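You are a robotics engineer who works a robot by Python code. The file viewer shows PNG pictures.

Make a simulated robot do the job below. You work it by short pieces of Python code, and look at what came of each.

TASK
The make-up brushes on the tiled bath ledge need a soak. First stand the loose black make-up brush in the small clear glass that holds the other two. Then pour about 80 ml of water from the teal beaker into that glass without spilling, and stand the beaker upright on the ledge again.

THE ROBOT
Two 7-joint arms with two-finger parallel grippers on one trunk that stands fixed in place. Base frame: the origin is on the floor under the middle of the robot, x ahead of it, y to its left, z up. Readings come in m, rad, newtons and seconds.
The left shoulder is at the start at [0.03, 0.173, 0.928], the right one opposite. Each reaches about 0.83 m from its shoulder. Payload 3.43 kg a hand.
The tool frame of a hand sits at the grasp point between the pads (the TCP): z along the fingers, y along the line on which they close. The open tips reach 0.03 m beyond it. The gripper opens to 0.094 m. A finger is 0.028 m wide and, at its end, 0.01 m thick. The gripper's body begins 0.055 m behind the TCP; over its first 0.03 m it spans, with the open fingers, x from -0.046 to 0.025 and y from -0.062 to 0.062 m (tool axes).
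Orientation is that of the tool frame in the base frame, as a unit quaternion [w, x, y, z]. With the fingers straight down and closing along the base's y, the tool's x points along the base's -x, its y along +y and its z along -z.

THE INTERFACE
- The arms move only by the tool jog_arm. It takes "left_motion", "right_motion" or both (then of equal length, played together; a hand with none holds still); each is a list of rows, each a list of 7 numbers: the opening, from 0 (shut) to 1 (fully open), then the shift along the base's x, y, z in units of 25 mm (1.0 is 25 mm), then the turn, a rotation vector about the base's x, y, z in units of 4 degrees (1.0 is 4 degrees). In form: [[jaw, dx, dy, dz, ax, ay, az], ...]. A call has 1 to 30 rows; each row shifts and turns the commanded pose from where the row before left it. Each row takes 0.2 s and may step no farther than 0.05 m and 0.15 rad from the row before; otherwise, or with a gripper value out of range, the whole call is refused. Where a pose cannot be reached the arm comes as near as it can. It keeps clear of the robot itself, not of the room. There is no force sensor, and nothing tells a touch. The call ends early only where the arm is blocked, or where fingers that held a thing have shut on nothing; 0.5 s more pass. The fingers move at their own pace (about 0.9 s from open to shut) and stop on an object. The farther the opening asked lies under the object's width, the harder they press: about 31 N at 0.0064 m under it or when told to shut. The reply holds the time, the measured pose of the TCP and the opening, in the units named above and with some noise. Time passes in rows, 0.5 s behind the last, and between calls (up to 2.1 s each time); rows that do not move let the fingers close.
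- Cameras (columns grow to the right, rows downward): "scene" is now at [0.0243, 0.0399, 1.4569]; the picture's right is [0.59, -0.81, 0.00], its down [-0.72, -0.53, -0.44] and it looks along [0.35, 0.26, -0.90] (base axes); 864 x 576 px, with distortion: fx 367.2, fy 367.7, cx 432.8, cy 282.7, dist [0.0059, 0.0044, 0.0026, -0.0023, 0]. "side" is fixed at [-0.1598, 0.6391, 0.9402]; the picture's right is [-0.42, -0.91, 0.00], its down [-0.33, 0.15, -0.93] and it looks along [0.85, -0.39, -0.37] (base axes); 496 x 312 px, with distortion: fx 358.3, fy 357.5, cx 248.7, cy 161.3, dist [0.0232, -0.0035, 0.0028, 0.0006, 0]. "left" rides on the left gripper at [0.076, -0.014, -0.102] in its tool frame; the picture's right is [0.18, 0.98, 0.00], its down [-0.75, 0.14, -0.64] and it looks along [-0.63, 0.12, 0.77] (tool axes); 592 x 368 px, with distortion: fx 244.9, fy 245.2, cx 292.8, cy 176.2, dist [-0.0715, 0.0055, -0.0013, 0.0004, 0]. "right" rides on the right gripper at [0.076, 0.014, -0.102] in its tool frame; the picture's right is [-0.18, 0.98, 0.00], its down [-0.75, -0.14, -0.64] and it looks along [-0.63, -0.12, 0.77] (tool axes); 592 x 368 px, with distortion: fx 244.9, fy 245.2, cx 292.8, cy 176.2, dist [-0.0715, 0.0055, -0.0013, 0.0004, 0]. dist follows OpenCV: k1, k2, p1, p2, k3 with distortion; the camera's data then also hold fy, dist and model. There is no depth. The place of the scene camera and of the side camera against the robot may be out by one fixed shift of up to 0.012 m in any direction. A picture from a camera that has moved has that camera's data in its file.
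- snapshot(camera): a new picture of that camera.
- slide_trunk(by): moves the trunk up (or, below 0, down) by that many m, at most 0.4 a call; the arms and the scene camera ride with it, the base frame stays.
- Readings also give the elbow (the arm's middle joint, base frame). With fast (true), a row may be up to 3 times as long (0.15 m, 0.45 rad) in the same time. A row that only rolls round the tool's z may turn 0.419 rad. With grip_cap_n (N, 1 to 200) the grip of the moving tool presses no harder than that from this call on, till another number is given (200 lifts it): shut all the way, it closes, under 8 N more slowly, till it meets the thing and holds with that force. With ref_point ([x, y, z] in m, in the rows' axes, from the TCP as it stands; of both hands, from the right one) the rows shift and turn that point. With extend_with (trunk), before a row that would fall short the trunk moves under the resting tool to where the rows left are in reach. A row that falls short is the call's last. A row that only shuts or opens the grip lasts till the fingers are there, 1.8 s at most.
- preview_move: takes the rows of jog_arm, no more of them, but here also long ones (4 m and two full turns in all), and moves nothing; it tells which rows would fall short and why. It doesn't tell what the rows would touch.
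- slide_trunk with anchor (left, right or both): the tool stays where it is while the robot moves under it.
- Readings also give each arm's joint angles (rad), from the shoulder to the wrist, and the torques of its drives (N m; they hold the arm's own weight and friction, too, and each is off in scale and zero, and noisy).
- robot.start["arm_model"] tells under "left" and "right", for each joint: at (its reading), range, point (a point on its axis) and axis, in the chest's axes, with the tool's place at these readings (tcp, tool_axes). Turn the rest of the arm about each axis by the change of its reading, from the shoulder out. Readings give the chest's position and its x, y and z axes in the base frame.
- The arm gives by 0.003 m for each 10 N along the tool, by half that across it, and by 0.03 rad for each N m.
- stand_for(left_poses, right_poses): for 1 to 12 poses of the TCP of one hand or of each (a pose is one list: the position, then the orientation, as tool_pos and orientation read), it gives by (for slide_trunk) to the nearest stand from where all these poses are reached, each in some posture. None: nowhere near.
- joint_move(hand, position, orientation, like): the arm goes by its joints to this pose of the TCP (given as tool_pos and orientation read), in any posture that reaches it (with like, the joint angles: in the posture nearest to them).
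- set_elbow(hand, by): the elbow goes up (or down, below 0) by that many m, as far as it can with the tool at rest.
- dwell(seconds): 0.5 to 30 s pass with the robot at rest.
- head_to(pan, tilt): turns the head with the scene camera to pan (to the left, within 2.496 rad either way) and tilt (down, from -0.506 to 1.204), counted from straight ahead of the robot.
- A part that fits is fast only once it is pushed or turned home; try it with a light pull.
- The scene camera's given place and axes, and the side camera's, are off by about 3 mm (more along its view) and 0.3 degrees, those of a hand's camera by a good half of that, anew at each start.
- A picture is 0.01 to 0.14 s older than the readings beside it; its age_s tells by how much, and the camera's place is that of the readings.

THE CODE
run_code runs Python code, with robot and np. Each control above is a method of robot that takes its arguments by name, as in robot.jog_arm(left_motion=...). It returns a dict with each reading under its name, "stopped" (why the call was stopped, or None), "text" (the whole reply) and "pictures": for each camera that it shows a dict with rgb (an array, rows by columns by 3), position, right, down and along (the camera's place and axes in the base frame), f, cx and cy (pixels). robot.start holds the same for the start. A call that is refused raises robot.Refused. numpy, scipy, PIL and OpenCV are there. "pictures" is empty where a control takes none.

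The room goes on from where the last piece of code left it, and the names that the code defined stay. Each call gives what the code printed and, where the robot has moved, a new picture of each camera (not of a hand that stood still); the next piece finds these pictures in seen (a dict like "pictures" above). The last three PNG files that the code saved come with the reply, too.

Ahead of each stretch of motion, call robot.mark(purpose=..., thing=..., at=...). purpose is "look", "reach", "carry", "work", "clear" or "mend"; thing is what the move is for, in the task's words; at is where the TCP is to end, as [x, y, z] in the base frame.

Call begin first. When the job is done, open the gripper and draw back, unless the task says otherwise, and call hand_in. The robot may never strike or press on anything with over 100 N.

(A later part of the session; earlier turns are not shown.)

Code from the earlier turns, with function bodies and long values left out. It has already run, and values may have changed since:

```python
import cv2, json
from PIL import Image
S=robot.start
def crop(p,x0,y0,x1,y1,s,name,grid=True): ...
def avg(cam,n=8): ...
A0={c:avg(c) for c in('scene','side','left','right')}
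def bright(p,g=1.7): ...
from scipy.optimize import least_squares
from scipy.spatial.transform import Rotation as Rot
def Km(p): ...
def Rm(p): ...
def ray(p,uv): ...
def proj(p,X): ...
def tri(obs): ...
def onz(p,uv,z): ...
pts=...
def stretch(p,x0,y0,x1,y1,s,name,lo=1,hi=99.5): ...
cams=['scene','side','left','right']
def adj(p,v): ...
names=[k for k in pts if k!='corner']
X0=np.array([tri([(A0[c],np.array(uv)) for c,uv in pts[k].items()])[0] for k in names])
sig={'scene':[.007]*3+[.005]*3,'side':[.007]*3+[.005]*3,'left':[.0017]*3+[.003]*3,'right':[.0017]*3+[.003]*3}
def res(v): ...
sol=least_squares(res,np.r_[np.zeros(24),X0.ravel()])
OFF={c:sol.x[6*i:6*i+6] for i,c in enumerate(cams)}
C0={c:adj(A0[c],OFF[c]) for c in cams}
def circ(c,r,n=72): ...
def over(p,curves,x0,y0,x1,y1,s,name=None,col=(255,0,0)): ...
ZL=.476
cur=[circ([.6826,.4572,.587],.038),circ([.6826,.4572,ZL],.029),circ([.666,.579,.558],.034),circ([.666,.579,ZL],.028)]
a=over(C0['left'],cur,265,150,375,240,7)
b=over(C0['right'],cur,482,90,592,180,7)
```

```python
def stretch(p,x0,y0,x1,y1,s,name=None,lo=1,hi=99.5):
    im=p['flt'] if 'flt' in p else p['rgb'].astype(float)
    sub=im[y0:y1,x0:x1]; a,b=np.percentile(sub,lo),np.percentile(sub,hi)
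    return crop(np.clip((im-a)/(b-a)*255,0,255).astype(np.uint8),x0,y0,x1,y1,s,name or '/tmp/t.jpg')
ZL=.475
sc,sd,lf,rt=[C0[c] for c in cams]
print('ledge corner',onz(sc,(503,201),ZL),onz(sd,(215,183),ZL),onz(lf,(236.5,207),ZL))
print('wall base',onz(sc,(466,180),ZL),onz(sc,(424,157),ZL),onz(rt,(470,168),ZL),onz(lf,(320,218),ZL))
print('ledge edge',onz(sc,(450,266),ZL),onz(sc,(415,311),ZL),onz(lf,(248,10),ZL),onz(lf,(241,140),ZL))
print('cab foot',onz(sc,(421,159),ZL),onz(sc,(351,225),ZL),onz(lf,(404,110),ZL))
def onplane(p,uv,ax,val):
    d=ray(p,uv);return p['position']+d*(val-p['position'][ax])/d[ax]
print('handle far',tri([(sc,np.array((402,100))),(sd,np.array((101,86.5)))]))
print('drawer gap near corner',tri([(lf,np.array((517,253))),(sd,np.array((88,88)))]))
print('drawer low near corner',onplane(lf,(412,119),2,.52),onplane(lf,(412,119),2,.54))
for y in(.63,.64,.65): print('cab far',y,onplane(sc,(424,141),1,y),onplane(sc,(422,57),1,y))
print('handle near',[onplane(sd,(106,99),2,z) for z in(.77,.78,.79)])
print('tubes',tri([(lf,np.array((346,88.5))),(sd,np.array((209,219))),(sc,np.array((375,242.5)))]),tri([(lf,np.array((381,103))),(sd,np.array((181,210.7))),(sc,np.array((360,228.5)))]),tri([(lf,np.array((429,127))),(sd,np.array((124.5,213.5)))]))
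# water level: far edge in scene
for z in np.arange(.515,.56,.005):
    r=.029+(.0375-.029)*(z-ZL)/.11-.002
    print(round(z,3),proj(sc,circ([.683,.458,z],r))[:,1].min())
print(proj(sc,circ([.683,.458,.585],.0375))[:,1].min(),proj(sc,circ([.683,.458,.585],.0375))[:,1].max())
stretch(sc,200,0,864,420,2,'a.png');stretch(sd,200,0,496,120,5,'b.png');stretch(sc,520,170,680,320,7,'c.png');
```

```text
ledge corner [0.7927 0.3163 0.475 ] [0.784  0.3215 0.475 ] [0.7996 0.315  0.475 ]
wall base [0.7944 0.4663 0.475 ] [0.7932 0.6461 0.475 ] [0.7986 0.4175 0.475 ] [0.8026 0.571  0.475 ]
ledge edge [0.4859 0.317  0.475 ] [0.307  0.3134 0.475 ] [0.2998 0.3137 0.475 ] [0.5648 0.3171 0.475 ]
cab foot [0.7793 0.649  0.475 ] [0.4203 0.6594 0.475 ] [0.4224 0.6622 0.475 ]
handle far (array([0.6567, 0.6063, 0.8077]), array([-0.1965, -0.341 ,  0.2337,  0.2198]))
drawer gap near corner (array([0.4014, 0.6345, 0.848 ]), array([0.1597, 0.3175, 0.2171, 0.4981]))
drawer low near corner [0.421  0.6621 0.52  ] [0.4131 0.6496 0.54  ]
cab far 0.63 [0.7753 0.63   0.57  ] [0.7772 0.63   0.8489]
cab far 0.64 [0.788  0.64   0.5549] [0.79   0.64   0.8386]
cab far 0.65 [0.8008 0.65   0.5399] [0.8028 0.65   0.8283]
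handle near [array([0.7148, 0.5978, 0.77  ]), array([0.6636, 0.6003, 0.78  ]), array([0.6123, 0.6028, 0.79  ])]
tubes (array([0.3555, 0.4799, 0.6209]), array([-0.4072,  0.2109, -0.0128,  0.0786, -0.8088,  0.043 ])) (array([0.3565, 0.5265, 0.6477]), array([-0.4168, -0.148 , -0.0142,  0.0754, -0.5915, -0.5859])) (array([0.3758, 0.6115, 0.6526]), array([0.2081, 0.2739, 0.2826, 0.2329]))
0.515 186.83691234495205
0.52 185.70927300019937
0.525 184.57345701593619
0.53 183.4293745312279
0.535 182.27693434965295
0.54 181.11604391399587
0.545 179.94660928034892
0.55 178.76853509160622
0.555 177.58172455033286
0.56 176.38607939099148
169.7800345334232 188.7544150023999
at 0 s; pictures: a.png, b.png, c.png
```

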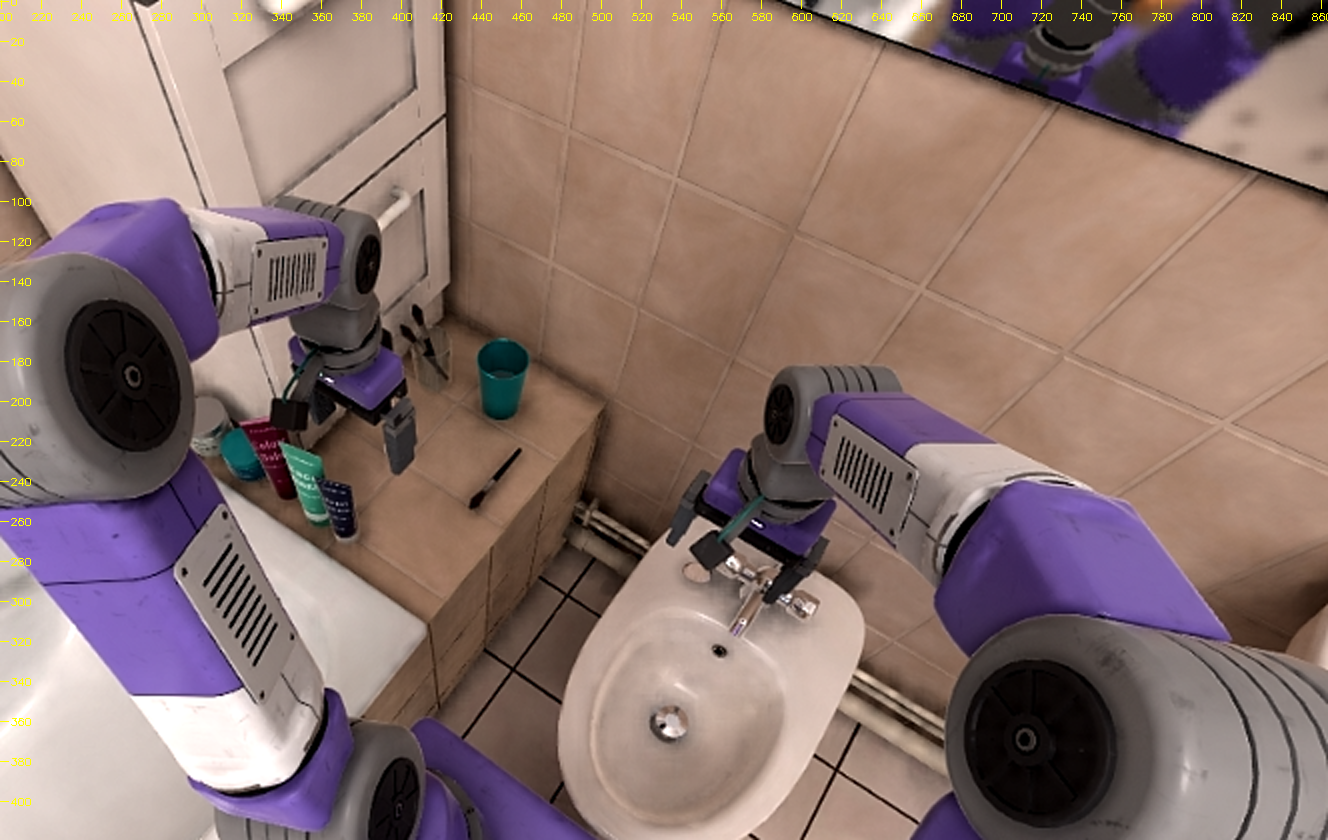

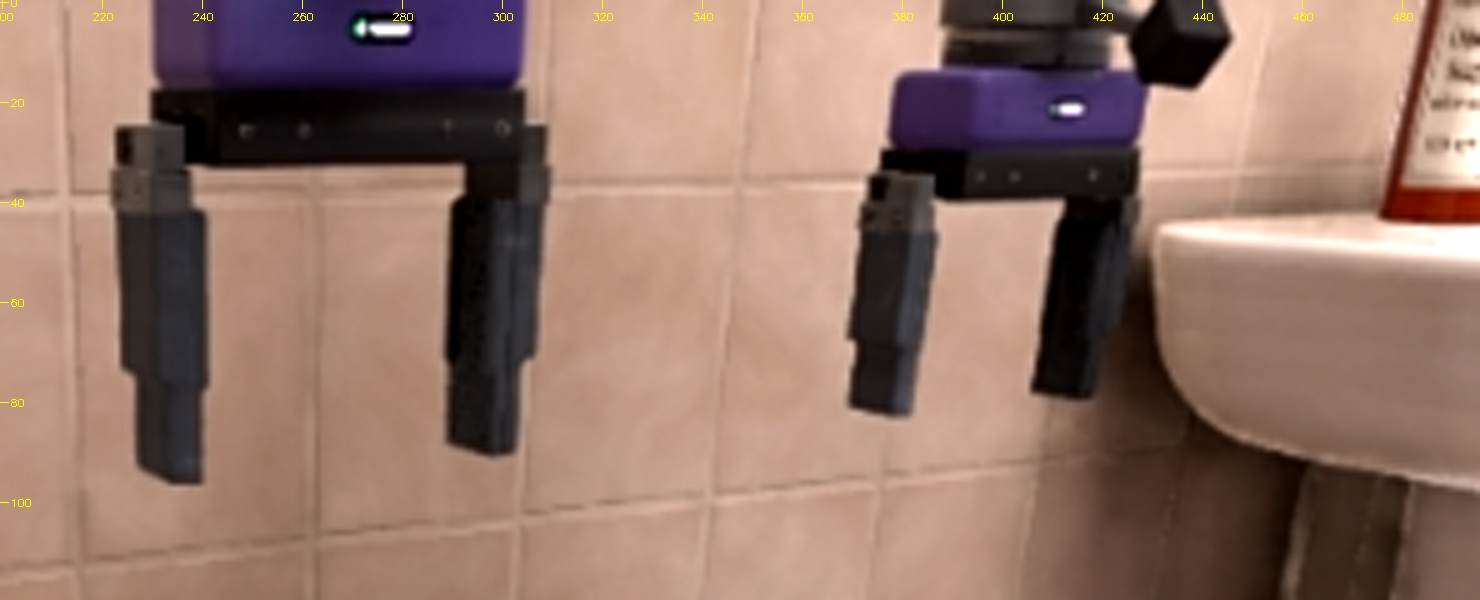

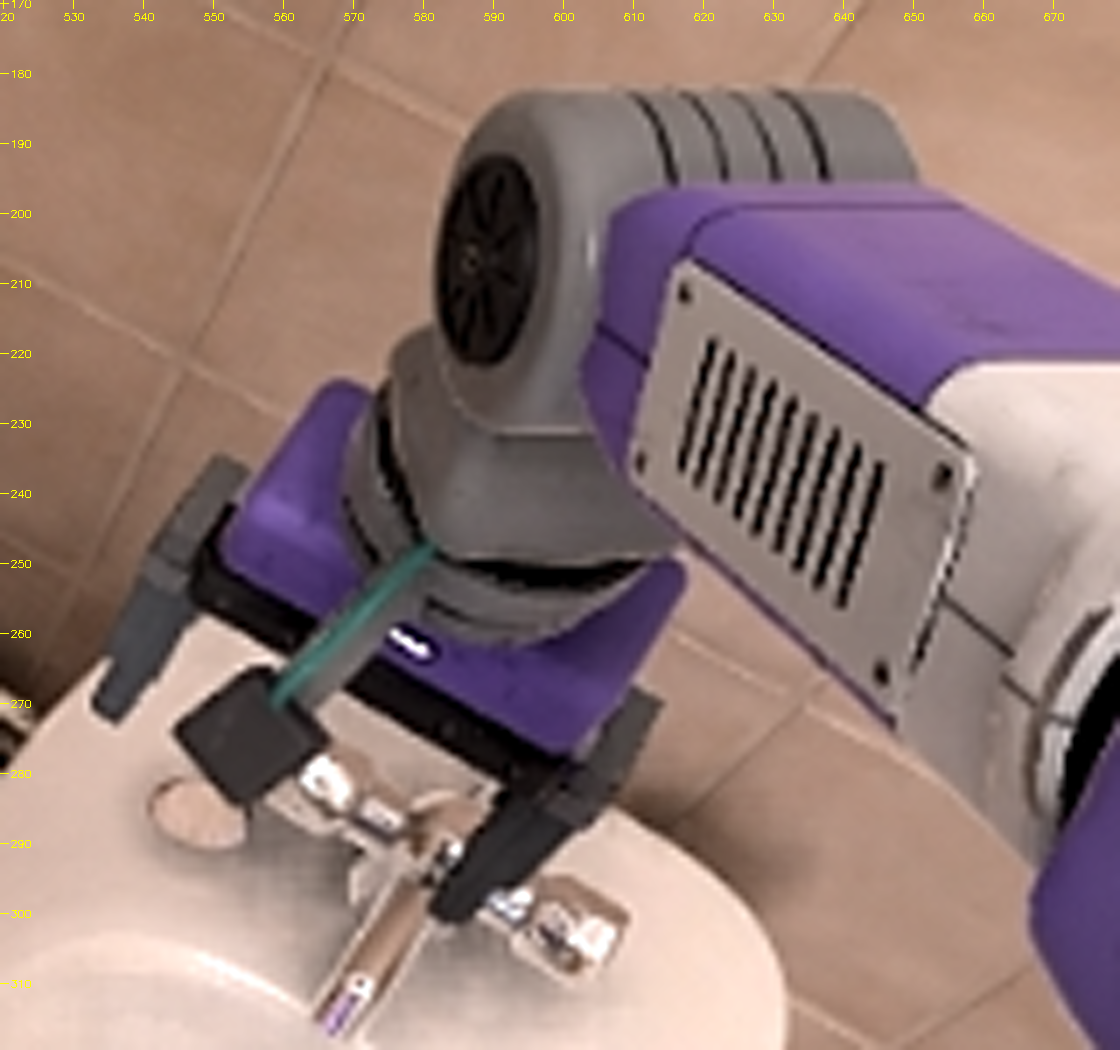

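```python
AM=S['arm_model']['left'];q0=np.array(AM['at']);PT=np.array(AM['point']);AX=np.array(AM['axis']);AX/=np.linalg.norm(AX,axis=1)[:,None];RG=np.array(AM['range'])
def fk(q,chest):
    R=np.eye(3);t=np.zeros(3);P=[];A=[]
    for i in range(7):
        P.append(R@PT[i]+t+chest);A.append(R@AX[i])
        Ri=Rot.from_rotvec(AX[i]*(q[i]-q0[i])).as_matrix()
        t=R@(PT[i]-Ri@PT[i])+t;R=R@Ri
    return R@np.array(AM['tcp'])+t+chest,R@np.array(AM['tool_axes']).T,np.array(P),np.array(A)
def ik(p,R,qs,chest,w=1e-3):
    def f(q):
        a,b,_,_=fk(q,chest);return np.r_[a-p,.3*Rot.from_matrix(b@R.T).as_rotvec(),w*(q-qs)]
    r=least_squares(f,np.clip(qs,RG[:,0]+.021,RG[:,1]-.021),bounds=(RG[:,0]+.02,RG[:,1]-.02));return r.x,np.linalg.norm(r.fun[:6])
d2r=np.pi/180
def Rup(az,pitch): # camera on top
    z=np.array([np.cos(az*d2r)*np.cos(pitch*d2r),np.sin(az*d2r)*np.cos(pitch*d2r),-np.sin(pitch*d2r)])
    y=np.array([np.sin(az*d2r),-np.cos(az*d2r),0]);return np.stack([np.cross(y,z),y,z],1)
def quat(R): x,y,z,w=Rot.from_matrix(R).as_quat();return [w,x,y,z]
def Rq(q): return Rot.from_quat([q[1],q[2],q[3],q[0]]).as_matrix()
def rv(ax,deg): ax=np.array(ax,float);return Rot.from_rotvec(ax/np.linalg.norm(ax)*deg*d2r).as_matrix()
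RD=np.diag([-1.,1,-1])
def boxpts(lo,hi,st=.01):
    g=[np.linspace(a,b,max(2,int((b-a)/st)+2)) for a,b in zip(lo,hi)];G=np.stack(np.meshgrid(*g),-1).reshape(-1,3)
    m=(np.isclose(G,lo)|np.isclose(G,hi)).any(1);return G[m]
def handpts(op):
    h=op/2
    return np.vstack([boxpts([-.014,h,0],[.014,h+.01,.03]),boxpts([-.014,-h-.01,0],[.014,-h,.03]),boxpts([-.016,h,-.07],[.016,h+.015,0.005]),boxpts([-.016,-h-.015,-.07],[.016,-h,0.005]),
      boxpts([-.048,-.056,-.11],[.027,.056,-.055]),boxpts([-.04,-.04,-.17],[.04,.04,-.11]),boxpts([.058,-.036,-.135],[.108,.006,-.088])])
BK=np.array([.683,.458,ZL]);GL=np.array([.667,.580,ZL])
def dbox(P,lo,hi): return np.linalg.norm(np.maximum(np.maximum(np.array(lo)-P,P-np.array(hi)),0),axis=1)
def dseg(P,a,b):
    a=np.array(a);b=np.array(b);t=np.clip((P-a)@(b-a)/((b-a)@(b-a)),0,1);return np.linalg.norm(P-a-t[:,None]*(b-a),axis=1)
def dcyl(P,c,r,zt): return np.hypot(np.maximum(np.linalg.norm(P[:,:2]-c[:2],axis=1)-r,0),np.maximum(P[:,2]-zt,0))
OBS={'ledge':lambda P:dbox(P,[-1,.316,0],[.8,1.2,ZL]),'tub':lambda P:dbox(P,[-1,.30,0],[.30,1.2,.52]),'wall':lambda P:.793-P[:,0],'cab':lambda P:dbox(P,[.40,.633,.55],[.8,1.2,2]),
'handle':lambda P:dseg(P,[.52,.606,.808],[.66,.606,.808])-.01,'white':lambda P:dseg(P,[.506,.541,.475],[.506,.541,.665])-.018,'tubes':lambda P:dbox(P,[.335,.475,.475],[.38,.67,.655]),
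'glass':lambda P:dcyl(P,GL,.033,.56),'beaker':lambda P:dcyl(P,BK,.0375,.585),'b1':lambda P:dseg(P,[.672,.602,.56],[.6694,.617,.612])-.007,'b2':lambda P:dseg(P,[.646,.594,.56],[.632,.613,.602])-.007}
def clear(p,R,op,q=None,chest=None,extra=None,skip=()):
    H=handpts(op)@R.T+p
    out={}
    if q is not None:
        _,_,P,A=fk(q,chest)
        Wp=np.array([P[5]+A[5]*s for s in(-.018,0,.018)]);F=np.array([P[4]+(P[5]-P[4])*s for s in np.linspace(0,.9,10)])
    for k,f in OBS.items():
        if k in skip: continue
        d=f(H).min()
        if extra is not None: d=min(d,f(extra).min())
        if q is not None: d=min(d,f(Wp).min()-.048,f(F).min()-.055)
        out[k]=round(float(d),3)
    return {k:v for k,v in sorted(out.items(),key=lambda kv:kv[1])[:4]}
CH=np.array([0,0,.8865])
from scipy.spatial.transform import Slerp
def track(poses,q,chest,n=8):
    out=[]
    for (p1,R1),(p2,R2) in zip(poses[:-1],poses[1:]):
        sl=Slerp([0,1],Rot.from_matrix([R1,R2]))
        for s in np.linspace(0,1,n+1)[1:]:
            p=p1+(p2-p1)*s;R=sl(s).as_matrix();q,e=ik(p,R,q,chest);out.append((p,R,q,e))
    return out
Rg=rv([0,1,0],-15)@RD;pg=np.array([.535,.3785,.51])
Ri=Rup(45,30);pi_=np.array([.665,.567,.60])
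T=track([(np.array(S['left_tool_pos']),RD),(pg,Rg),(pg+[0,0,.12],Rg),(np.array([.6,.45,.72]),Rup(80,55)),(pi_+[0,0,.1],Ri),(pi_,Ri),(np.array([.61,.425,.6]),Rup(28,15)),(np.array([.683,.458,.55]),Rup(28,15))],q0,CH,4)
for p,R,q,e in T: print(p,q.round(2),round(e,4),clear(p,R,.02,q,CH))
```

```text
[0.3746 0.3926 0.7762] [ 0.38  0.24 -0.12  1.95 -0.36  0.76 -0.27] 0.0 {'tubes': 0.11, 'white': 0.173, 'cab': 0.179, 'handle': 0.179}
[0.4281 0.3879 0.6875] [ 0.4   0.51 -0.12  1.86 -0.37  0.52 -0.22] 0.0 {'tubes': 0.075, 'white': 0.115, 'handle': 0.162, 'tub': 0.18}
[0.4816 0.3832 0.5987] [ 0.42  0.8  -0.12  1.67 -0.36  0.36 -0.2 ] 0.0 {'tubes': 0.071, 'white': 0.084, 'ledge': 0.092, 'beaker': 0.15}
[0.535  0.3785 0.51  ] [ 0.46  1.11 -0.08  1.36 -0.35  0.3  -0.21] 0.0 {'ledge': 0.002, 'beaker': 0.081, 'white': 0.087, 'tubes': 0.088}
[0.535  0.3785 0.54  ] [ 0.44  1.03 -0.08  1.41 -0.35  0.32 -0.2 ] 0.0 {'ledge': 0.032, 'beaker': 0.083, 'white': 0.089, 'tubes': 0.092}
[0.535  0.3785 0.57  ] [ 0.43  0.96 -0.08  1.46 -0.35  0.36 -0.2 ] 0.0 {'ledge': 0.062, 'white': 0.089, 'tubes': 0.093, 'beaker': 0.095}
[0.535  0.3785 0.6   ] [ 0.41  0.89 -0.07  1.49 -0.34  0.4  -0.2 ] 0.0 {'white': 0.089, 'ledge': 0.092, 'tubes': 0.095, 'beaker': 0.102}
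[0.535  0.3785 0.63  ] [ 0.39  0.82 -0.07  1.51 -0.34  0.44 -0.2 ] 0.0 {'white': 0.089, 'tubes': 0.1, 'beaker': 0.104, 'ledge': 0.122}
[0.5513 0.3964 0.6525] [ 0.34  0.87 -0.07  1.31 -0.49  0.72 -0.49] 0.0 {'white': 0.09, 'beaker': 0.09, 'tubes': 0.108, 'ledge': 0.144}
[0.5675 0.4143 0.675 ] [ 0.29  0.94 -0.08  1.14 -0.64  0.92 -0.83] 0.0 {'beaker': 0.086, 'white': 0.1, 'handle': 0.127, 'tubes': 0.147}
[0.5837 0.4321 0.6975] [ 0.24  0.98 -0.11  1.04 -0.8   0.99 -1.17] 0.0 {'white': 0.087, 'beaker': 0.092, 'handle': 0.107, 'cab': 0.143}
[0.6  0.45 0.72] [ 0.2   0.97 -0.14  1.05 -0.98  0.96 -1.5 ] 0.0 {'white': 0.088, 'beaker': 0.105, 'handle': 0.111, 'wall': 0.139}
[0.6162 0.4793 0.715 ] [ 0.22  0.98 -0.19  1.08 -1.11  0.78 -1.5 ] 0.0 {'white': 0.089, 'handle': 0.092, 'beaker': 0.099, 'cab': 0.119}
[0.6325 0.5085 0.71  ] [ 0.23  1.01 -0.27  1.09 -1.27  0.59 -1.46] 0.0 {'handle': 0.072, 'white': 0.077, 'cab': 0.087, 'beaker': 0.097}
[0.6488 0.5377 0.705 ] [ 0.25  1.05 -0.37  1.06 -1.48  0.39 -1.33] 0.0 {'handle': 0.052, 'white': 0.052, 'cab': 0.057, 'b1': 0.081}
[0.665 0.567 0.7  ] [ 0.36  1.1  -0.32  0.97 -1.96  0.29 -1.04] 0.0 {'handle': 0.028, 'cab': 0.029, 'white': 0.043, 'b1': 0.058}
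[0.665 0.567 0.675] [ 0.39  1.16 -0.3   0.93 -2.03  0.3  -0.97] 0.0 {'handle': 0.02, 'white': 0.028, 'cab': 0.029, 'b1': 0.036}
[0.665 0.567 0.65 ] [ 0.41  1.22 -0.29  0.88 -2.07  0.31 -0.93] 0.0 {'b1': 0.018, 'white': 0.022, 'handle': 0.026, 'cab': 0.029}
[0.665 0.567 0.625] [ 0.43  1.29 -0.28  0.82 -2.1   0.31 -0.91] 0.0 {'b1': 0.009, 'white': 0.022, 'b2': 0.024, 'beaker': 0.026}
[0.665 0.567 0.6  ] [ 0.46  1.37 -0.28  0.73 -2.09  0.31 -0.91] 0.0 {'beaker': 0.001, 'b1': 0.002, 'glass': 0.013, 'b2': 0.013}
[0.6512 0.5315 0.6   ] [ 0.5   1.25 -0.09  1.05 -2.65  0.54 -0.55] 0.0 {'beaker': 0.011, 'glass': 0.014, 'white': 0.028, 'b2': 0.031}
[0.6375 0.496  0.6   ] [ 0.33  1.23 -0.35  1.26 -2.84  0.67 -0.14] 0.0001 {'beaker': 0.0, 'glass': 0.031, 'white': 0.04, 'b2': 0.064}
[0.6238 0.4605 0.6   ] [-0.1   1.57 -1.09  1.42 -2.84  0.72  0.69] 0.0033 {'beaker': 0.0, 'white': 0.057, 'glass': 0.065, 'tubes': 0.084}
[0.61  0.425 0.6  ] [-0.17  1.59 -1.08  1.55 -2.82  0.9   0.7 ] 0.0 {'beaker': 0.015, 'white': 0.078, 'tubes': 0.091, 'ledge': 0.093}
[0.6282 0.4333 0.5875] [-0.11  1.63 -1.09  1.42 -2.8   0.83  0.67] 0.0 {'beaker': 0.0, 'white': 0.079, 'ledge': 0.08, 'glass': 0.087}
[0.6465 0.4415 0.575 ] [-0.05  1.66 -1.09  1.27 -2.78  0.77  0.64] 0.0 {'beaker': 0.0, 'ledge': 0.068, 'glass': 0.075, 'white': 0.08}
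[0.6648 0.4497 0.5625] [ 0.02  1.7  -1.1   1.11 -2.74  0.69  0.6 ] 0.0 {'beaker': 0.0, 'ledge': 0.055, 'glass': 0.066, 'white': 0.081}
[0.683 0.458 0.55 ] [ 0.11  1.75 -1.12  0.91 -2.68  0.6   0.53] 0.0 {'beaker': 0.0, 'ledge': 0.043, 'glass': 0.063, 'wall': 0.072}
at 0 s; pictures: none, as the robot has not moved
```

```python
HB=.110;RT=.0375;RB=.029
def vol_at(tilt,rt=RT-.002,rb=RB-.002,hb=.004,H=HB,head=0):
    # volume held at tilt (deg) with level at lip (+head)
    z=np.linspace(hb,H,600);r=rb+(rt-rb)*z/H;t=tilt*d2r
    # world height of point (x toward lip, z): z cos t - x sin t <= H cos t - rt sin t
    x0=(z*np.cos(t)-(H*np.cos(t)-rt*np.sin(t))-head)/np.sin(t)
    c=np.clip(x0/r,-1,1);A=r*r*(np.arccos(c)-c*np.sqrt(1-c*c));return np.trapezoid(A,z)*1e6 if hasattr(np,'trapezoid') else np.trapz(A,z)*1e6
def vol_up(h,rt=RT-.002,rb=RB-.002,hb=.004,H=HB):
    z=np.linspace(hb,h,200);r=rb+(rt-rb)*z/H;return (np.pi*r*r).mean()*(h-hb)*1e6
print(vol_up(.05),[(t,round(vol_at(t))) for t in range(45,90,3)])
bpts=np.vstack([circ([0,0,z],RB+(RT-RB)*z/HB,36) for z in np.linspace(0,HB,8)])
def pourpose(az,pitch,hg,paz,tilt,lip,yaw=0):
    d=np.array([np.cos(paz*d2r),np.sin(paz*d2r),0]);Rt=rv(np.cross([0,0,1],d),tilt)
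    base=lip-Rt@(d*RT+[0,0,HB]);return base+Rt@[0,0,hg],Rt@Rup(az+yaw,pitch),bpts@Rt.T+base
for az,pitch,paz in[(28,15,110),(35,15,110),(35,10,105),(40,10,115),(35,10,120),(30,10,120),(45,15,120),(35,5,110)]:
    d=np.array([np.cos(paz*d2r),np.sin(paz*d2r),0]);lip=GL+[0,0,.085+.012]-d*.018
    print('---',az,pitch,paz)
    for qs in([.1,1.75,-1.1,.9,-2.68,.6,.53],[.1,1.75,-1.1,.9,.46,-.6,-2.6]):
        q=np.array(qs);p=BK+[0,0,.065];R=Rup(az,pitch);q,e=ik(p,R,q,CH);print('grasp',q.round(2),round(e,4),fk(q,CH)[2][3],clear(p,R,.094,q,CH,skip=('beaker',)))
        for t in(40,60,78):
            p,R,B=pourpose(az,pitch,.065,paz,t,lip+[0,0,max(0,60-t)*.0012]);q,e=ik(p,R,q,CH);print(t,p,q.round(2),round(e,4),clear(p,R,.068,q,CH,B,skip=('beaker',)))
```

```text
, 'b1': 0.04, 'ledge': 0.042}
60 [0.6929 0.5088 0.582 ] [ 0.43  1.58 -0.81  0.65 -0.37 -0.7  -1.32] 0.0 {'white': -0.01, 'glass': 0.005, 'cab': 0.029, 'b1': 0.033}
78 [0.6909 0.5144 0.5993] [ 0.49  1.56 -0.75  0.62 -0.47 -0.79 -0.99] 0.0 {'white': -0.026, 'glass': 0.01, 'cab': 0.017, 'tubes': 0.026}
--- 35 15 110
grasp [ 0.11  1.78 -1.1   0.82 -2.35  0.51  0.25] 0.0 [0.3363 0.2071 0.7853] {'glass': 0.024, 'ledge': 0.033, 'wall': 0.051, 'b2': 0.071}
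40 [0.6929 0.5089 0.5856] [ 0.39  2.04 -2.42  0.68 -2.84  0.45  2.58] 0.0141 {'glass': 0.001, 'white': 0.024, 'b1': 0.04, 'ledge': 0.042}
60 [0.6929 0.5088 0.582 ] [ 0.39  2.03 -2.36  0.74 -2.84  0.63  2.87] 0.0 {'glass': 0.005, 'white': 0.006, 'cab': 0.033, 'b1': 0.033}
78 [0.6909 0.5144 0.5993] [ 0.4   1.95 -2.18  0.7  -2.84  0.77  2.98] 0.0011 {'white': -0.013, 'glass': 0.01, 'cab': 0.02, 'b1': 0.033}
grasp [ 0.11  1.78 -1.11  0.82  0.79 -0.51 -2.89] 0.0 [0.3363 0.2067 0.785 ] {'glass': 0.024, 'ledge': 0.033, 'wall': 0.051, 'b2': 0.071}
40 [0.6929 0.5089 0.5856] [ 0.37  1.46 -0.61  0.81 -0.22 -0.49 -1.95] 0.0 {'glass': 0.001, 'white': 0.021, 'b1': 0.04, 'ledge': 0.042}
60 [0.6929 0.5088 0.582 ] [ 0.48  1.45 -0.46  0.74 -0.57 -0.53 -1.48] 0.0 {'white': -0.003, 'glass': 0.005, 'cab': 0.033, 'b1': 0.033}
78 [0.6909 0.5144 0.5993] [ 0.54  1.43 -0.4   0.7  -0.79 -0.62 -1.05] 0.0 {'white': -0.026, 'glass': 0.01, 'cab': 0.02, 'b1': 0.033}
--- 35 10 105
grasp [ 0.16  1.8  -1.05  0.76 -2.3   0.62  0.15] 0.0 [0.3309 0.2159 0.7732] {'glass': 0.025, 'ledge': 0.027, 'wall': 0.051, 'b2': 0.071}
40 [0.6866 0.5069 0.5856] [ 0.27  2.04 -2.15  0.8  -2.84  0.46  2.35] 0.0168 {'glass': 0.001, 'white': 0.028, 'b1': 0.04, 'ledge': 0.042}
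60 [0.6866 0.5069 0.582 ] [ 0.42  2.04 -2.47  0.7  -2.84  0.58  2.94] 0.012 {'glass': 0.005, 'white': 0.009, 'b1': 0.034, 'b2': 0.034}
78 [0.6851 0.5126 0.5993] [ 0.41  1.96 -2.22  0.69 -2.84  0.75  2.98] 0.0197 {'white': -0.012, 'glass': 0.01, 'cab': 0.023, 'tubes': 0.032}
grasp [ 0.15  1.81 -1.07  0.76  0.86 -0.61 -2.98] 0.0 [0.3307 0.2141 0.7718] {'glass': 0.025, 'ledge': 0.027, 'wall': 0.051, 'b2': 0.071}
40 [0.6866 0.5069 0.5856] [ 0.36  1.43 -0.56  0.88 -0.11 -0.52 -2.12] 0.0 {'glass': 0.001, 'white': 0.028, 'b1': 0.04, 'ledge': 0.042}
60 [0.6866 0.5069 0.582 ] [ 0.49  1.39 -0.35  0.83 -0.52 -0.49 -1.65] 0.0 {'white': 0.004, 'glass': 0.005, 'b1': 0.034, 'b2': 0.034}
78 [0.6851 0.5126 0.5993] [ 0.56  1.36 -0.27  0.8  -0.88 -0.53 -1.12] 0.0 {'white': -0.019, 'glass': 0.01, 'cab': 0.023, 'b1': 0.033}
--- 40 10 115
grasp [ 0.18  1.79 -0.94  0.69 -2.14  0.63 -0.09] 0.0 [0.3302 0.2204 0.7729] {'glass': 0.025, 'ledge': 0.027, 'wall': 0.049, 'b2': 0.07}
40 [0.699  0.5114 0.5856] [ 0.25  1.62 -0.98  0.74 -2.84  0.44  1.16] 0.0001 {'glass': 0.001, 'white': 0.032, 'b1': 0.039, 'ledge': 0.042}
60 [0.699  0.5114 0.582 ] [ 0.31  2.03 -2.23  0.72 -2.84  0.42  2.78] 0.0003 {'glass': 0.005, 'white': 0.023, 'b1': 0.032, 'b2': 0.035}
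78 [0.6965 0.5167 0.5993] [ 0.31  1.98 -2.13  0.76 -2.84  0.58  2.98] 0.0012 {'glass': 0.01, 'white': 0.018, 'b1': 0.032, 'b2': 0.035}
grasp [ 0.09  2.04 -1.67  0.74  1.53 -0.36 -2.98] 0.0039 [0.3151 0.1811 0.732 ] {'glass': 0.025, 'ledge': 0.027, 'wall': 0.049, 'b2': 0.07}
40 [0.699  0.5114 0.5856] [ 0.24  1.64 -1.05  0.74  0.31 -0.43 -1.92] 0.0 {'glass': 0.001, 'white': 0.032, 'b1': 0.039, 'ledge': 0.042}
60 [0.699  0.5114 0.582 ] [ 0.32  1.57 -0.84  0.72 -0.02 -0.5  -1.52] 0.0 {'glass': 0.005, 'white': 0.023, 'b1': 0.032, 'b2': 0.035}
78 [0.6965 0.5167 0.5993] [ 0.38  1.49 -0.71  0.77 -0.28 -0.59 -1.15] 0.0 {'white': 0.004, 'glass': 0.01, 'b1': 0.032, 'b2': 0.035}
--- 35 10 120
grasp [ 0.16  1.8  -1.05  0.76 -2.3   0.62  0.15] 0.0 [0.3309 0.2159 0.7732] {'glass': 0.025, 'ledge': 0.027, 'wall': 0.051, 'b2': 0.071}
40 [0.7048 0.5145 0.5856] [ 0.35  1.66 -0.88  0.59 -2.84  0.53  1.03] 0.0 {'glass': 0.0, 'white': 0.028, 'b1': 0.038, 'wall': 0.039}
60 [0.7049 0.5144 0.582 ] [ 0.37  1.73 -1.06  0.53 -2.84  0.55  1.56] 0.0 {'glass': 0.005, 'white': 0.023, 'b1': 0.031, 'wall': 0.034}
78 [0.7019 0.5195 0.5993] [ 0.34  1.73 -1.22  0.61 -2.84  0.64  2.04] 0.0 {'glass': 0.01, 'white': 0.015, 'b1': 0.031, 'wall': 0.034}
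grasp [ 0.15  1.81 -1.07  0.76  0.86 -0.61 -2.98] 0.0 [0.3307 0.2141 0.7718] {'glass': 0.025, 'ledge': 0.027, 'wall': 0.051, 'b2': 0.071}
40 [0.7048 0.5145 0.5856] [ 0.35  1.66 -0.88  0.6   0.3  -0.53 -2.11] 0.0 {'glass': 0.0, 'white': 0.028, 'b1': 0.038, 'wall': 0.039}
60 [0.7049 0.5144 0.582 ] [ 0.42  1.67 -0.79  0.53  0.14 -0.57 -1.73] 0.0 {'glass': 0.005, 'white': 0.023, 'b1': 0.031, 'wall': 0.034}
78 [0.7019 0.5195 0.5993] [ 0.43  1.6  -0.7   0.61 -0.01 -0.67 -1.38] 0.0 {'glass': 0.01, 'white': 0.013, 'b1': 0.031, 'wall': 0.034}
--- 30 10 120
grasp [ 0.16  1.81 -1.1   0.8  -2.48  0.65  0.34] 0.0 [0.3305 0.2177 0.7727] {'glass': 0.026, 'ledge': 0.027, 'wall': 0.054, 'b1': 0.073}
40 [0.7048 0.5145 0.5856] [ 0.38  1.72 -1.03  0.52 -2.84  0.59  1.16] 0.0 {'glass': 0.001, 'white': 0.027, 'b1': 0.038, 'wall': 0.04}
60 [0.7049 0.5144 0.582 ] [ 0.48  1.78 -1.03  0.34 -2.84  0.58  1.48] 0.0 {'glass': 0.004, 'white': 0.019, 'b1': 0.031, 'wall': 0.034}
78 [0.7019 0.5195 0.5993] [ 0.43  1.75 -1.09  0.46 -2.84  0.69  1.87] 0.0 {'glass': 0.01, 'white': 0.011, 'b1': 0.031, 'wall': 0.034}
grasp [ 0.16  1.81 -1.11  0.8   0.66 -0.65 -2.8 ] 0.0 [0.3305 0.2174 0.7726] {'glass': 0.026, 'ledge': 0.027, 'wall': 0.054, 'b1': 0.073}
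40 [0.7048 0.5145 0.5856] [ 0.39  1.71 -0.99  0.52  0.28 -0.59 -1.99] 0.0 {'glass': 0.001, 'white': 0.027, 'b1': 0.038, 'wall': 0.04}
60 [0.7049 0.5144 0.582 ] [ 0.49  1.76 -0.94  0.35  0.23 -0.58 -1.69] 0.0 {'glass': 0.004, 'white': 0.019, 'b1': 0.031, 'wall': 0.034}
78 [0.7019 0.5195 0.5993] [ 0.46  1.71 -0.88  0.46  0.15 -0.7  -1.36] 0.0 {'glass': 0.01, 'white': 0.011, 'b1': 0.031, 'wall': 0.034}
--- 45 15 120
grasp [ 0.18  1.74 -0.82  0.68 -1.99  0.58 -0.34] 0.0 [0.3345 0.2232 0.7865] {'glass': 0.026, 'ledge': 0.033, 'wall': 0.047, 'b2': 0.07}
40 [0.7048 0.5145 0.5856] [ 0.41  1.5  -0.41  0.66 -2.84  0.36  0.59] 0.0001 {'glass': 0.001, 'wall': 0.036, 'b1': 0.038, 'ledge': 0.042}
60 [0.7049 0.5144 0.582 ] [ 0.55  1.79 -1.73  0.05 -2.84  0.1   2.2 ] 0.0112 {'glass': 0.005, 'white': 0.03, 'b1': 0.031, 'wall': 0.034}
78 [0.7019 0.5195 0.5993] [ 0.6   1.77 -1.89  0.05 -2.84  0.26  2.64] 0.0143 {'white': 0.004, 'glass': 0.01, 'b1': 0.031, 'wall': 0.034}
grasp [ 0.02  2.02 -1.67  0.84  1.57 -0.22 -2.98] 0.0144 [0.3209 0.1637 0.7433] {'glass': 0.026, 'ledge': 0.033, 'wall': 0.047, 'b2': 0.07}
40 [0.7048 0.5145 0.5856] [ 0.29  1.58 -0.85  0.66  0.31 -0.31 -2.12] 0.0 {'glass': 0.001, 'wall': 0.036, 'b1': 0.038, 'ledge': 0.042}
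60 [0.7049 0.5144 0.582 ] [ 0.41  1.52 -0.57  0.65 -0.13 -0.39 -1.68] 0.0 {'glass': 0.005, 'white': 0.024, 'b1': 0.031, 'wall': 0.034}
78 [0.7019 0.5195 0.5993] [ 0.48  1.45 -0.41  0.69 -0.43 -0.5  -1.28] 0.0 {'white': -0.0, 'glass': 0.01, 'b1': 0.031, 'wall': 0.034}
--- 35 5 110
grasp [ 0.22  1.84 -1.    0.66 -2.27  0.71  0.05] 0.0 [0.3224 0.2275 0.7569] {'ledge': 0.022, 'glass': 0.025, 'wall': 0.052, 'b2': 0.071}
40 [0.6929 0.5089 0.5856] [ 0.25  1.63 -0.98  0.79 -2.84  0.56  1.15] 0.0 {'glass': 0.001, 'white': 0.021, 'b1': 0.04, 'ledge': 0.042}
60 [0.6929 0.5088 0.582 ] [ 0.21  1.88 -1.68  0.78 -2.84  0.53  2.22] 0.0001 {'glass': 0.005, 'white': 0.016, 'b1': 0.033, 'b2': 0.034}
78 [0.6909 0.5144 0.5993] [ 0.27  1.98 -2.06  0.82 -2.84  0.62  2.91] 0.0 {'glass': 0.01, 'white': 0.014, 'b1': 0.033, 'b2': 0.034}
grasp [ 0.17  1.94 -1.33  0.66  1.13 -0.61 -2.98] 0.0001 [0.3175 0.21   0.7408] {'ledge': 0.022, 'glass': 0.025, 'wall': 0.052, 'b2': 0.071}
40 [0.6929 0.5089 0.5856] [ 0.25  1.62 -0.97  0.79  0.29 -0.56 -2.  ] 0.0 {'glass': 0.001, 'white': 0.021, 'b1': 0.04, 'ledge': 0.042}
60 [0.6929 0.5088 0.582 ] [ 0.32  1.56 -0.8   0.78  0.01 -0.59 -1.61] 0.0 {'glass': 0.005, 'white': 0.016, 'b1': 0.033, 'b2': 0.034}
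78 [0.6909 0.5144 0.5993] [ 0.38  1.47 -0.67  0.83 -0.26 -0.63 -1.24] 0.0 {'white': 0.007, 'glass': 0.01, 'b1': 0.033, 'b2': 0.034}
at 0 s; pictures: none, as the robot has not moved
```

```python
print(vol_up(.05),[(t,round(vol_at(t))) for t in range(45,90,3)])
def ring(c,a,r,n=48):
    a=np.array(a,float);a/=np.linalg.norm(a);u=np.cross(a,[.3,.5,.8]);u/=np.linalg.norm(u);v=np.cross(a,u);t=np.linspace(0,2*np.pi,n)[:,None];return c+r*(np.cos(t)*u+np.sin(t)*v)
def boxedges(lo,hi,R,p):
    import itertools
    V=np.array(list(itertools.product(*zip(lo,hi))));E=[]
    for i in range(8):
        for j in range(i):
            if (V[i]!=V[j]).sum()==1:E.append(V[[i,j]]@R.T+p)
    return E
ch=np.array(S['chest position']);p,R,P,A=fk(q0,ch)
cur=[ring(P[5]+A[5]*s,A[5],.037) for s in(-.043,.043)]+[ring(P[5]+A[4]*s,A[4],.045) for s in(.04,.1,.16)]+[ring(P[3]+A[3]*s,A[3],.06) for s in(-.055,.055)]
cur+=boxedges([-.046,-.053,-.11],[.025,.053,-.055],R,p)+boxedges([.063,-.032,-.135],[.105,.002,-.092],R,p)
over(sc,cur,110,80,420,270,5,'a.png');
```

```text
122.4142985013455 [(45, 205), (48, 192), (51, 179), (54, 164), (57, 148), (60, 129), (63, 109), (66, 89), (69, 70), (72, 52), (75, 36), (78, 22), (81, 11), (84, 2), (87, 0)]
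at 0 s; pictures: t.png, a.png
```

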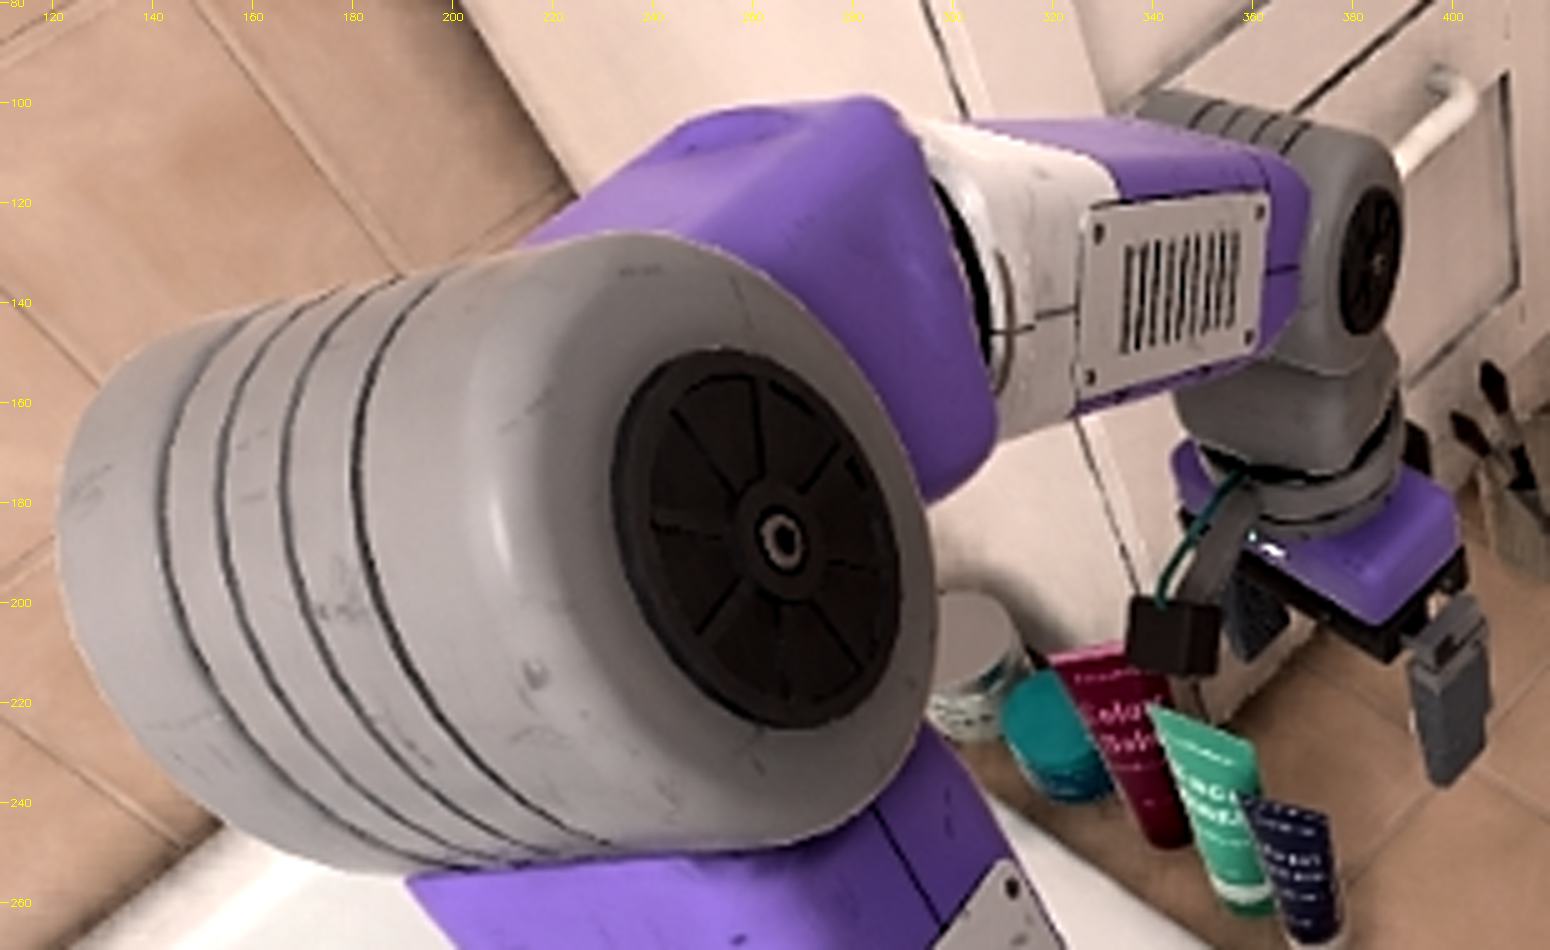

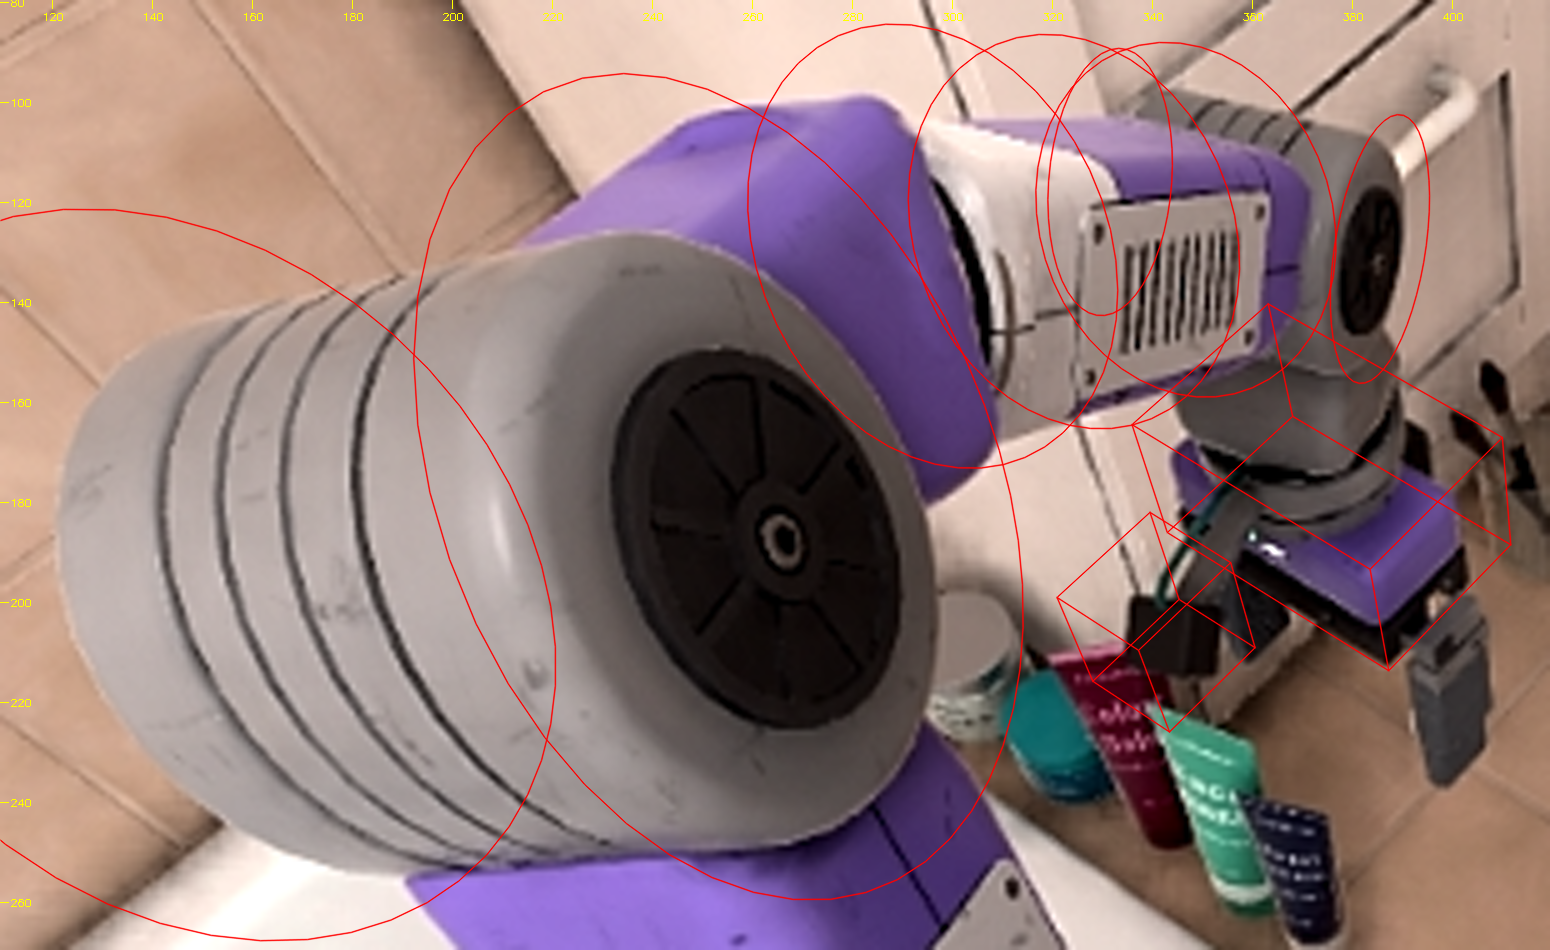

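```python
import functools,itertools
def over(p,curves,x0,y0,x1,y1,s,name=None,col=(255,0,0)):
    c=stretch(p,x0,y0,x1,y1,s).copy()
    for cu in curves:
        uv=(proj(p,cu)-[x0,y0]+.5)*s
        cv2.polylines(c,[(uv*16).astype(np.int32)],False,col,1,cv2.LINE_AA,4)
    if name: Image.fromarray(c).save(name)
    return c
@functools.lru_cache(None)
def handpts(op):
    h=op/2
    return np.vstack([boxpts([-.014,h,0],[.014,h+.01,.03],.005),boxpts([-.014,-h-.01,0],[.014,-h,.03],.005),boxpts([-.015,h,-.066],[.015,h+.015,0.005]),boxpts([-.015,-h-.015,-.066],[.015,-h,0.005]),
      boxpts([-.046,-.05,-.105],[.025,.05,-.055]),boxpts([-.032,-.032,-.18],[.032,.032,-.105]),boxpts([.063,-.031,-.13],[.101,.001,-.092])])
def clear(p,R,op,q=None,chest=None,extra=None,skip=(),n=4):
    H=handpts(op)@R.T+p
    out={}
    if q is not None:
        _,_,P,A=fk(q,chest);F=np.array([P[4]+(P[5]-P[4])*s for s in np.linspace(0,1,10)])
    for k,f in OBS.items():
        if k in skip: continue
        d=f(H).min()
        if extra is not None: d=min(d,f(extra).min())
        if q is not None: d=min(d,f(F).min()-.045,f(P[3:5]).min()-.062)
        out[k]=round(float(d),3)
    return {k:v for k,v in sorted(out.items(),key=lambda kv:kv[1])[:n]}
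for pitch,hg in[(10,.06),(18,.06),(25,.06)]:
  for az,paz in[(30,105),(38,105),(46,105),(30,115),(38,115),(46,115),(38,125)]:
    d=np.array([np.cos(paz*d2r),np.sin(paz*d2r),0]);lip=GL+[0,0,.085+.013]-d*.018
    q=np.array([.25,1.6,-1,.8,.2,-.6,-1.8]);s=''
    for t in(60,76):
        p,R,B=pourpose(az,pitch,hg,paz,t,lip);q,e=ik(p,R,q,CH);s+=f' J4 {q[3]:.2f} J6 {q[5]:.2f} e{e:.3f}'
    print(pitch,hg,az,paz,s,clear(p,R,.068,q,CH,B,skip=('beaker','glass','b1','b2'),n=3))
```

```text
10 0.06 30 105  J4 0.80 J6 -0.69 e0.000 J4 0.79 J6 -0.75 e0.000 {'white': 0.002, 'cab': 0.036, 'tubes': 0.054}
10 0.06 38 105  J4 0.85 J6 -0.51 e0.000 J4 0.83 J6 -0.59 e0.000 {'white': 0.007, 'cab': 0.038, 'wall': 0.059}
10 0.06 46 105  J4 0.83 J6 -0.26 e0.000 J4 0.81 J6 -0.32 e0.000 {'white': 0.016, 'cab': 0.041, 'wall': 0.056}
10 0.06 30 115  J4 0.60 J6 -0.66 e0.000 J4 0.65 J6 -0.73 e0.000 {'white': 0.024, 'wall': 0.043, 'cab': 0.047}
10 0.06 38 115  J4 0.70 J6 -0.53 e0.000 J4 0.75 J6 -0.61 e0.000 {'white': 0.027, 'wall': 0.043, 'cab': 0.05}
10 0.06 46 115  J4 0.73 J6 -0.36 e0.000 J4 0.78 J6 -0.43 e0.000 {'white': 0.028, 'wall': 0.043, 'cab': 0.053}
10 0.06 38 125  J4 0.23 J6 -0.43 e0.002 J4 0.05 J6 -0.39 e0.001 {'wall': 0.025, 'white': 0.026, 'cab': 0.052}
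18 0.06 30 105  J4 0.70 J6 -0.73 e0.000 J4 0.63 J6 -0.83 e0.000 {'white': -0.025, 'cab': 0.022, 'tubes': 0.045}
18 0.06 38 105  J4 0.75 J6 -0.60 e0.000 J4 0.67 J6 -0.74 e0.000 {'white': -0.018, 'cab': 0.024, 'wall': 0.06}
18 0.06 46 105  J4 0.74 J6 -0.50 e0.000 J4 0.64 J6 -0.68 e0.000 {'white': -0.002, 'cab': 0.027, 'wall': 0.057}
18 0.06 30 115  J4 0.55 J6 -0.67 e0.000 J4 0.53 J6 -0.76 e0.000 {'white': -0.003, 'cab': 0.031, 'tubes': 0.041}
18 0.06 38 115  J4 0.67 J6 -0.55 e0.000 J4 0.66 J6 -0.66 e0.000 {'white': 0.001, 'cab': 0.034, 'wall': 0.043}
18 0.06 46 115  J4 0.69 J6 -0.37 e0.000 J4 0.70 J6 -0.50 e0.000 {'white': 0.005, 'cab': 0.037, 'wall': 0.043}
18 0.06 38 125  J4 0.34 J6 -0.45 e0.000 J4 0.42 J6 -0.59 e0.000 {'white': 0.024, 'wall': 0.025, 'cab': 0.044}
25 0.06 30 105  J4 0.52 J6 -0.79 e0.000 J4 0.23 J6 -0.82 e0.002 {'white': -0.045, 'cab': 0.007, 'tubes': 0.026}
25 0.06 38 105  J4 0.60 J6 -0.73 e0.000 J4 0.31 J6 -0.81 e0.000 {'white': -0.035, 'cab': 0.01, 'tubes': 0.051}
25 0.06 46 105  J4 0.58 J6 -0.69 e0.000 J4 0.23 J6 -0.78 e0.001 {'white': -0.013, 'cab': 0.012, 'wall': 0.056}
25 0.06 30 115  J4 0.38 J6 -0.66 e0.000 J4 0.23 J6 -0.72 e0.002 {'white': -0.025, 'cab': 0.019, 'tubes': 0.019}
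25 0.06 38 115  J4 0.55 J6 -0.61 e0.000 J4 0.47 J6 -0.72 e0.000 {'white': -0.024, 'cab': 0.022, 'wall': 0.043}
25 0.06 46 115  J4 0.59 J6 -0.51 e0.000 J4 0.52 J6 -0.66 e0.000 {'white': -0.017, 'cab': 0.024, 'wall': 0.043}
25 0.06 38 125  J4 0.24 J6 -0.44 e0.001 J4 0.23 J6 -0.56 e0.002 {'white': 0.001, 'wall': 0.025, 'cab': 0.03}
at 0 s; pictures: none, as the robot has not moved
```

```python
from scipy.interpolate import CubicSpline,PchipInterpolator
from scipy.spatial.transform import RotationSpline
def rows_from(poses,ops,start):
    rows=[];p0,R0=start
    if np.isscalar(ops): ops=[ops]*len(poses)
    for (p,R),o in zip(poses,ops):
        rows.append([float(o)]+list((p-p0)/.025)+list(Rot.from_matrix(R@R0.T).as_rotvec()/(4*d2r)));p0,R0=p,R
    return [[float(v) for v in r] for r in rows]
def smooth(way,n,ease=.7):
    Ps=np.array([w[0] for w in way]);Rs=Rot.from_matrix([w[1] for w in way])
    d=[max(np.linalg.norm(Ps[i+1]-Ps[i]),.25*(Rs[i+1]*Rs[i].inv()).magnitude()) for i in range(len(way)-1)]
    s=np.r_[0,np.cumsum(d)];s/=s[-1]
    t=np.linspace(0,1,n+1)[1:];u=np.clip((1-ease)*t+ease*(3*t*t-2*t**3),0,1)
    f=PchipInterpolator(s,Ps)
    Q=Rs.as_quat()
    for i in range(1,len(Q)):
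        if Q[i]@Q[i-1]<0:Q[i]*=-1
    g=PchipInterpolator(s,Q)
    return [(f(x),Rot.from_quat(g(x)).as_matrix()) for x in u]
TAU=20;Rg=rv([0,1,0],-TAU)@RD
pg=np.array([.530,.3784,ZL+.0015])-Rg@[.014,0,.03];print(pg)
d=np.array([np.cos(115*d2r),np.sin(115*d2r),0]);lip=GL+[0,0,.098]-d*.018
keys=[(pg,Rg),(np.array([.665,.567,.60]),Rup(42,35)),(BK+[0,0,.06],Rup(25,10)),pourpose(40,10,.06,115,60,lip)[:2],pourpose(40,10,.06,115,76,lip)[:2]]
print(robot.stand_for(left_poses=[[float(v) for v in list(p)+quat(R)] for p,R in keys])['text'])
st=(np.array(S['left_tool_pos']),RD)
r=robot.preview_move(left_motion=rows_from(smooth([st,(pg+[-.015,0,.06],Rg)],12),.45,st));print(r)
```

```text
[0.5329 0.3784 0.5095]
by: None
{'stopped': None, 'text': 'every row is in reach', 'every row is in reach': '', 'pictures': {}}
at 0 s; pictures: scene, side
```

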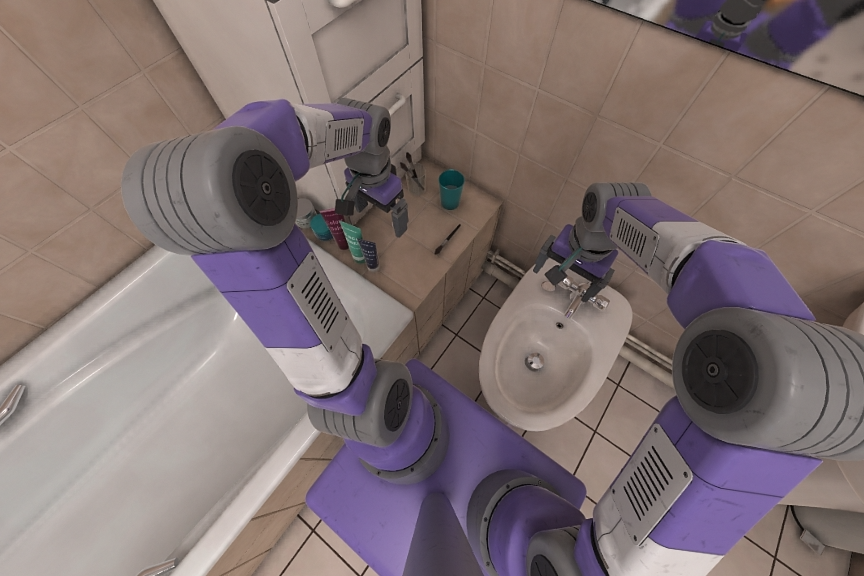

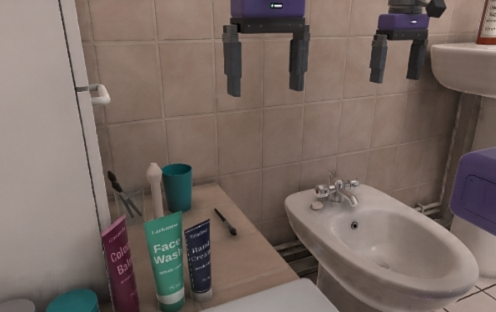

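```python
def sf(p,R): return robot.stand_for(left_poses=[[float(v) for v in list(p)+quat(R)]])['by']
SH=np.array([.03,.1734,.8825])
for p,R in keys: print(p,sf(p,R),round(np.linalg.norm(p-R[:,2]*.205-SH),3))
for az,paz in[(40,110),(40,105),(40,100),(45,115),(35,110)]:
    d=np.array([np.cos(paz*d2r),np.sin(paz*d2r),0]);lip=GL+[0,0,.098]-d*.018
    for t in(60,76):
        p,R,_=pourpose(az,10,.06,paz,t,lip);print(az,paz,t,sf(p,R),round(np.linalg.norm(p-R[:,2]*.205-SH),3))
seq=[keys[0],(pg+[0,0,.12],Rg),(np.array([.6,.45,.72]),Rup(90,60)),(keys[1][0]+[0,0,.1],keys[1][1]),keys[1]]
print(robot.preview_move(left_motion=rows_from(seq,.45,st))['text'])
```

```text
[0.5329 0.3784 0.5095] 0.0 0.512
[0.665 0.567 0.6  ] None 0.605
[0.683 0.458 0.535] None 0.598
[0.7008 0.5074 0.5805] None 0.604
[0.6989 0.5115 0.5973] None 0.6
40 110 60 None 0.598
40 110 76 None 0.596
40 105 60 None 0.593
40 105 76 None 0.595
40 100 60 None 0.59
40 100 76 None 0.597
45 115 60 None 0.603
45 115 76 None 0.599
35 110 60 None 0.6
35 110 76 None 0.598
every row is in reach
at 0 s; pictures: scene, side
```

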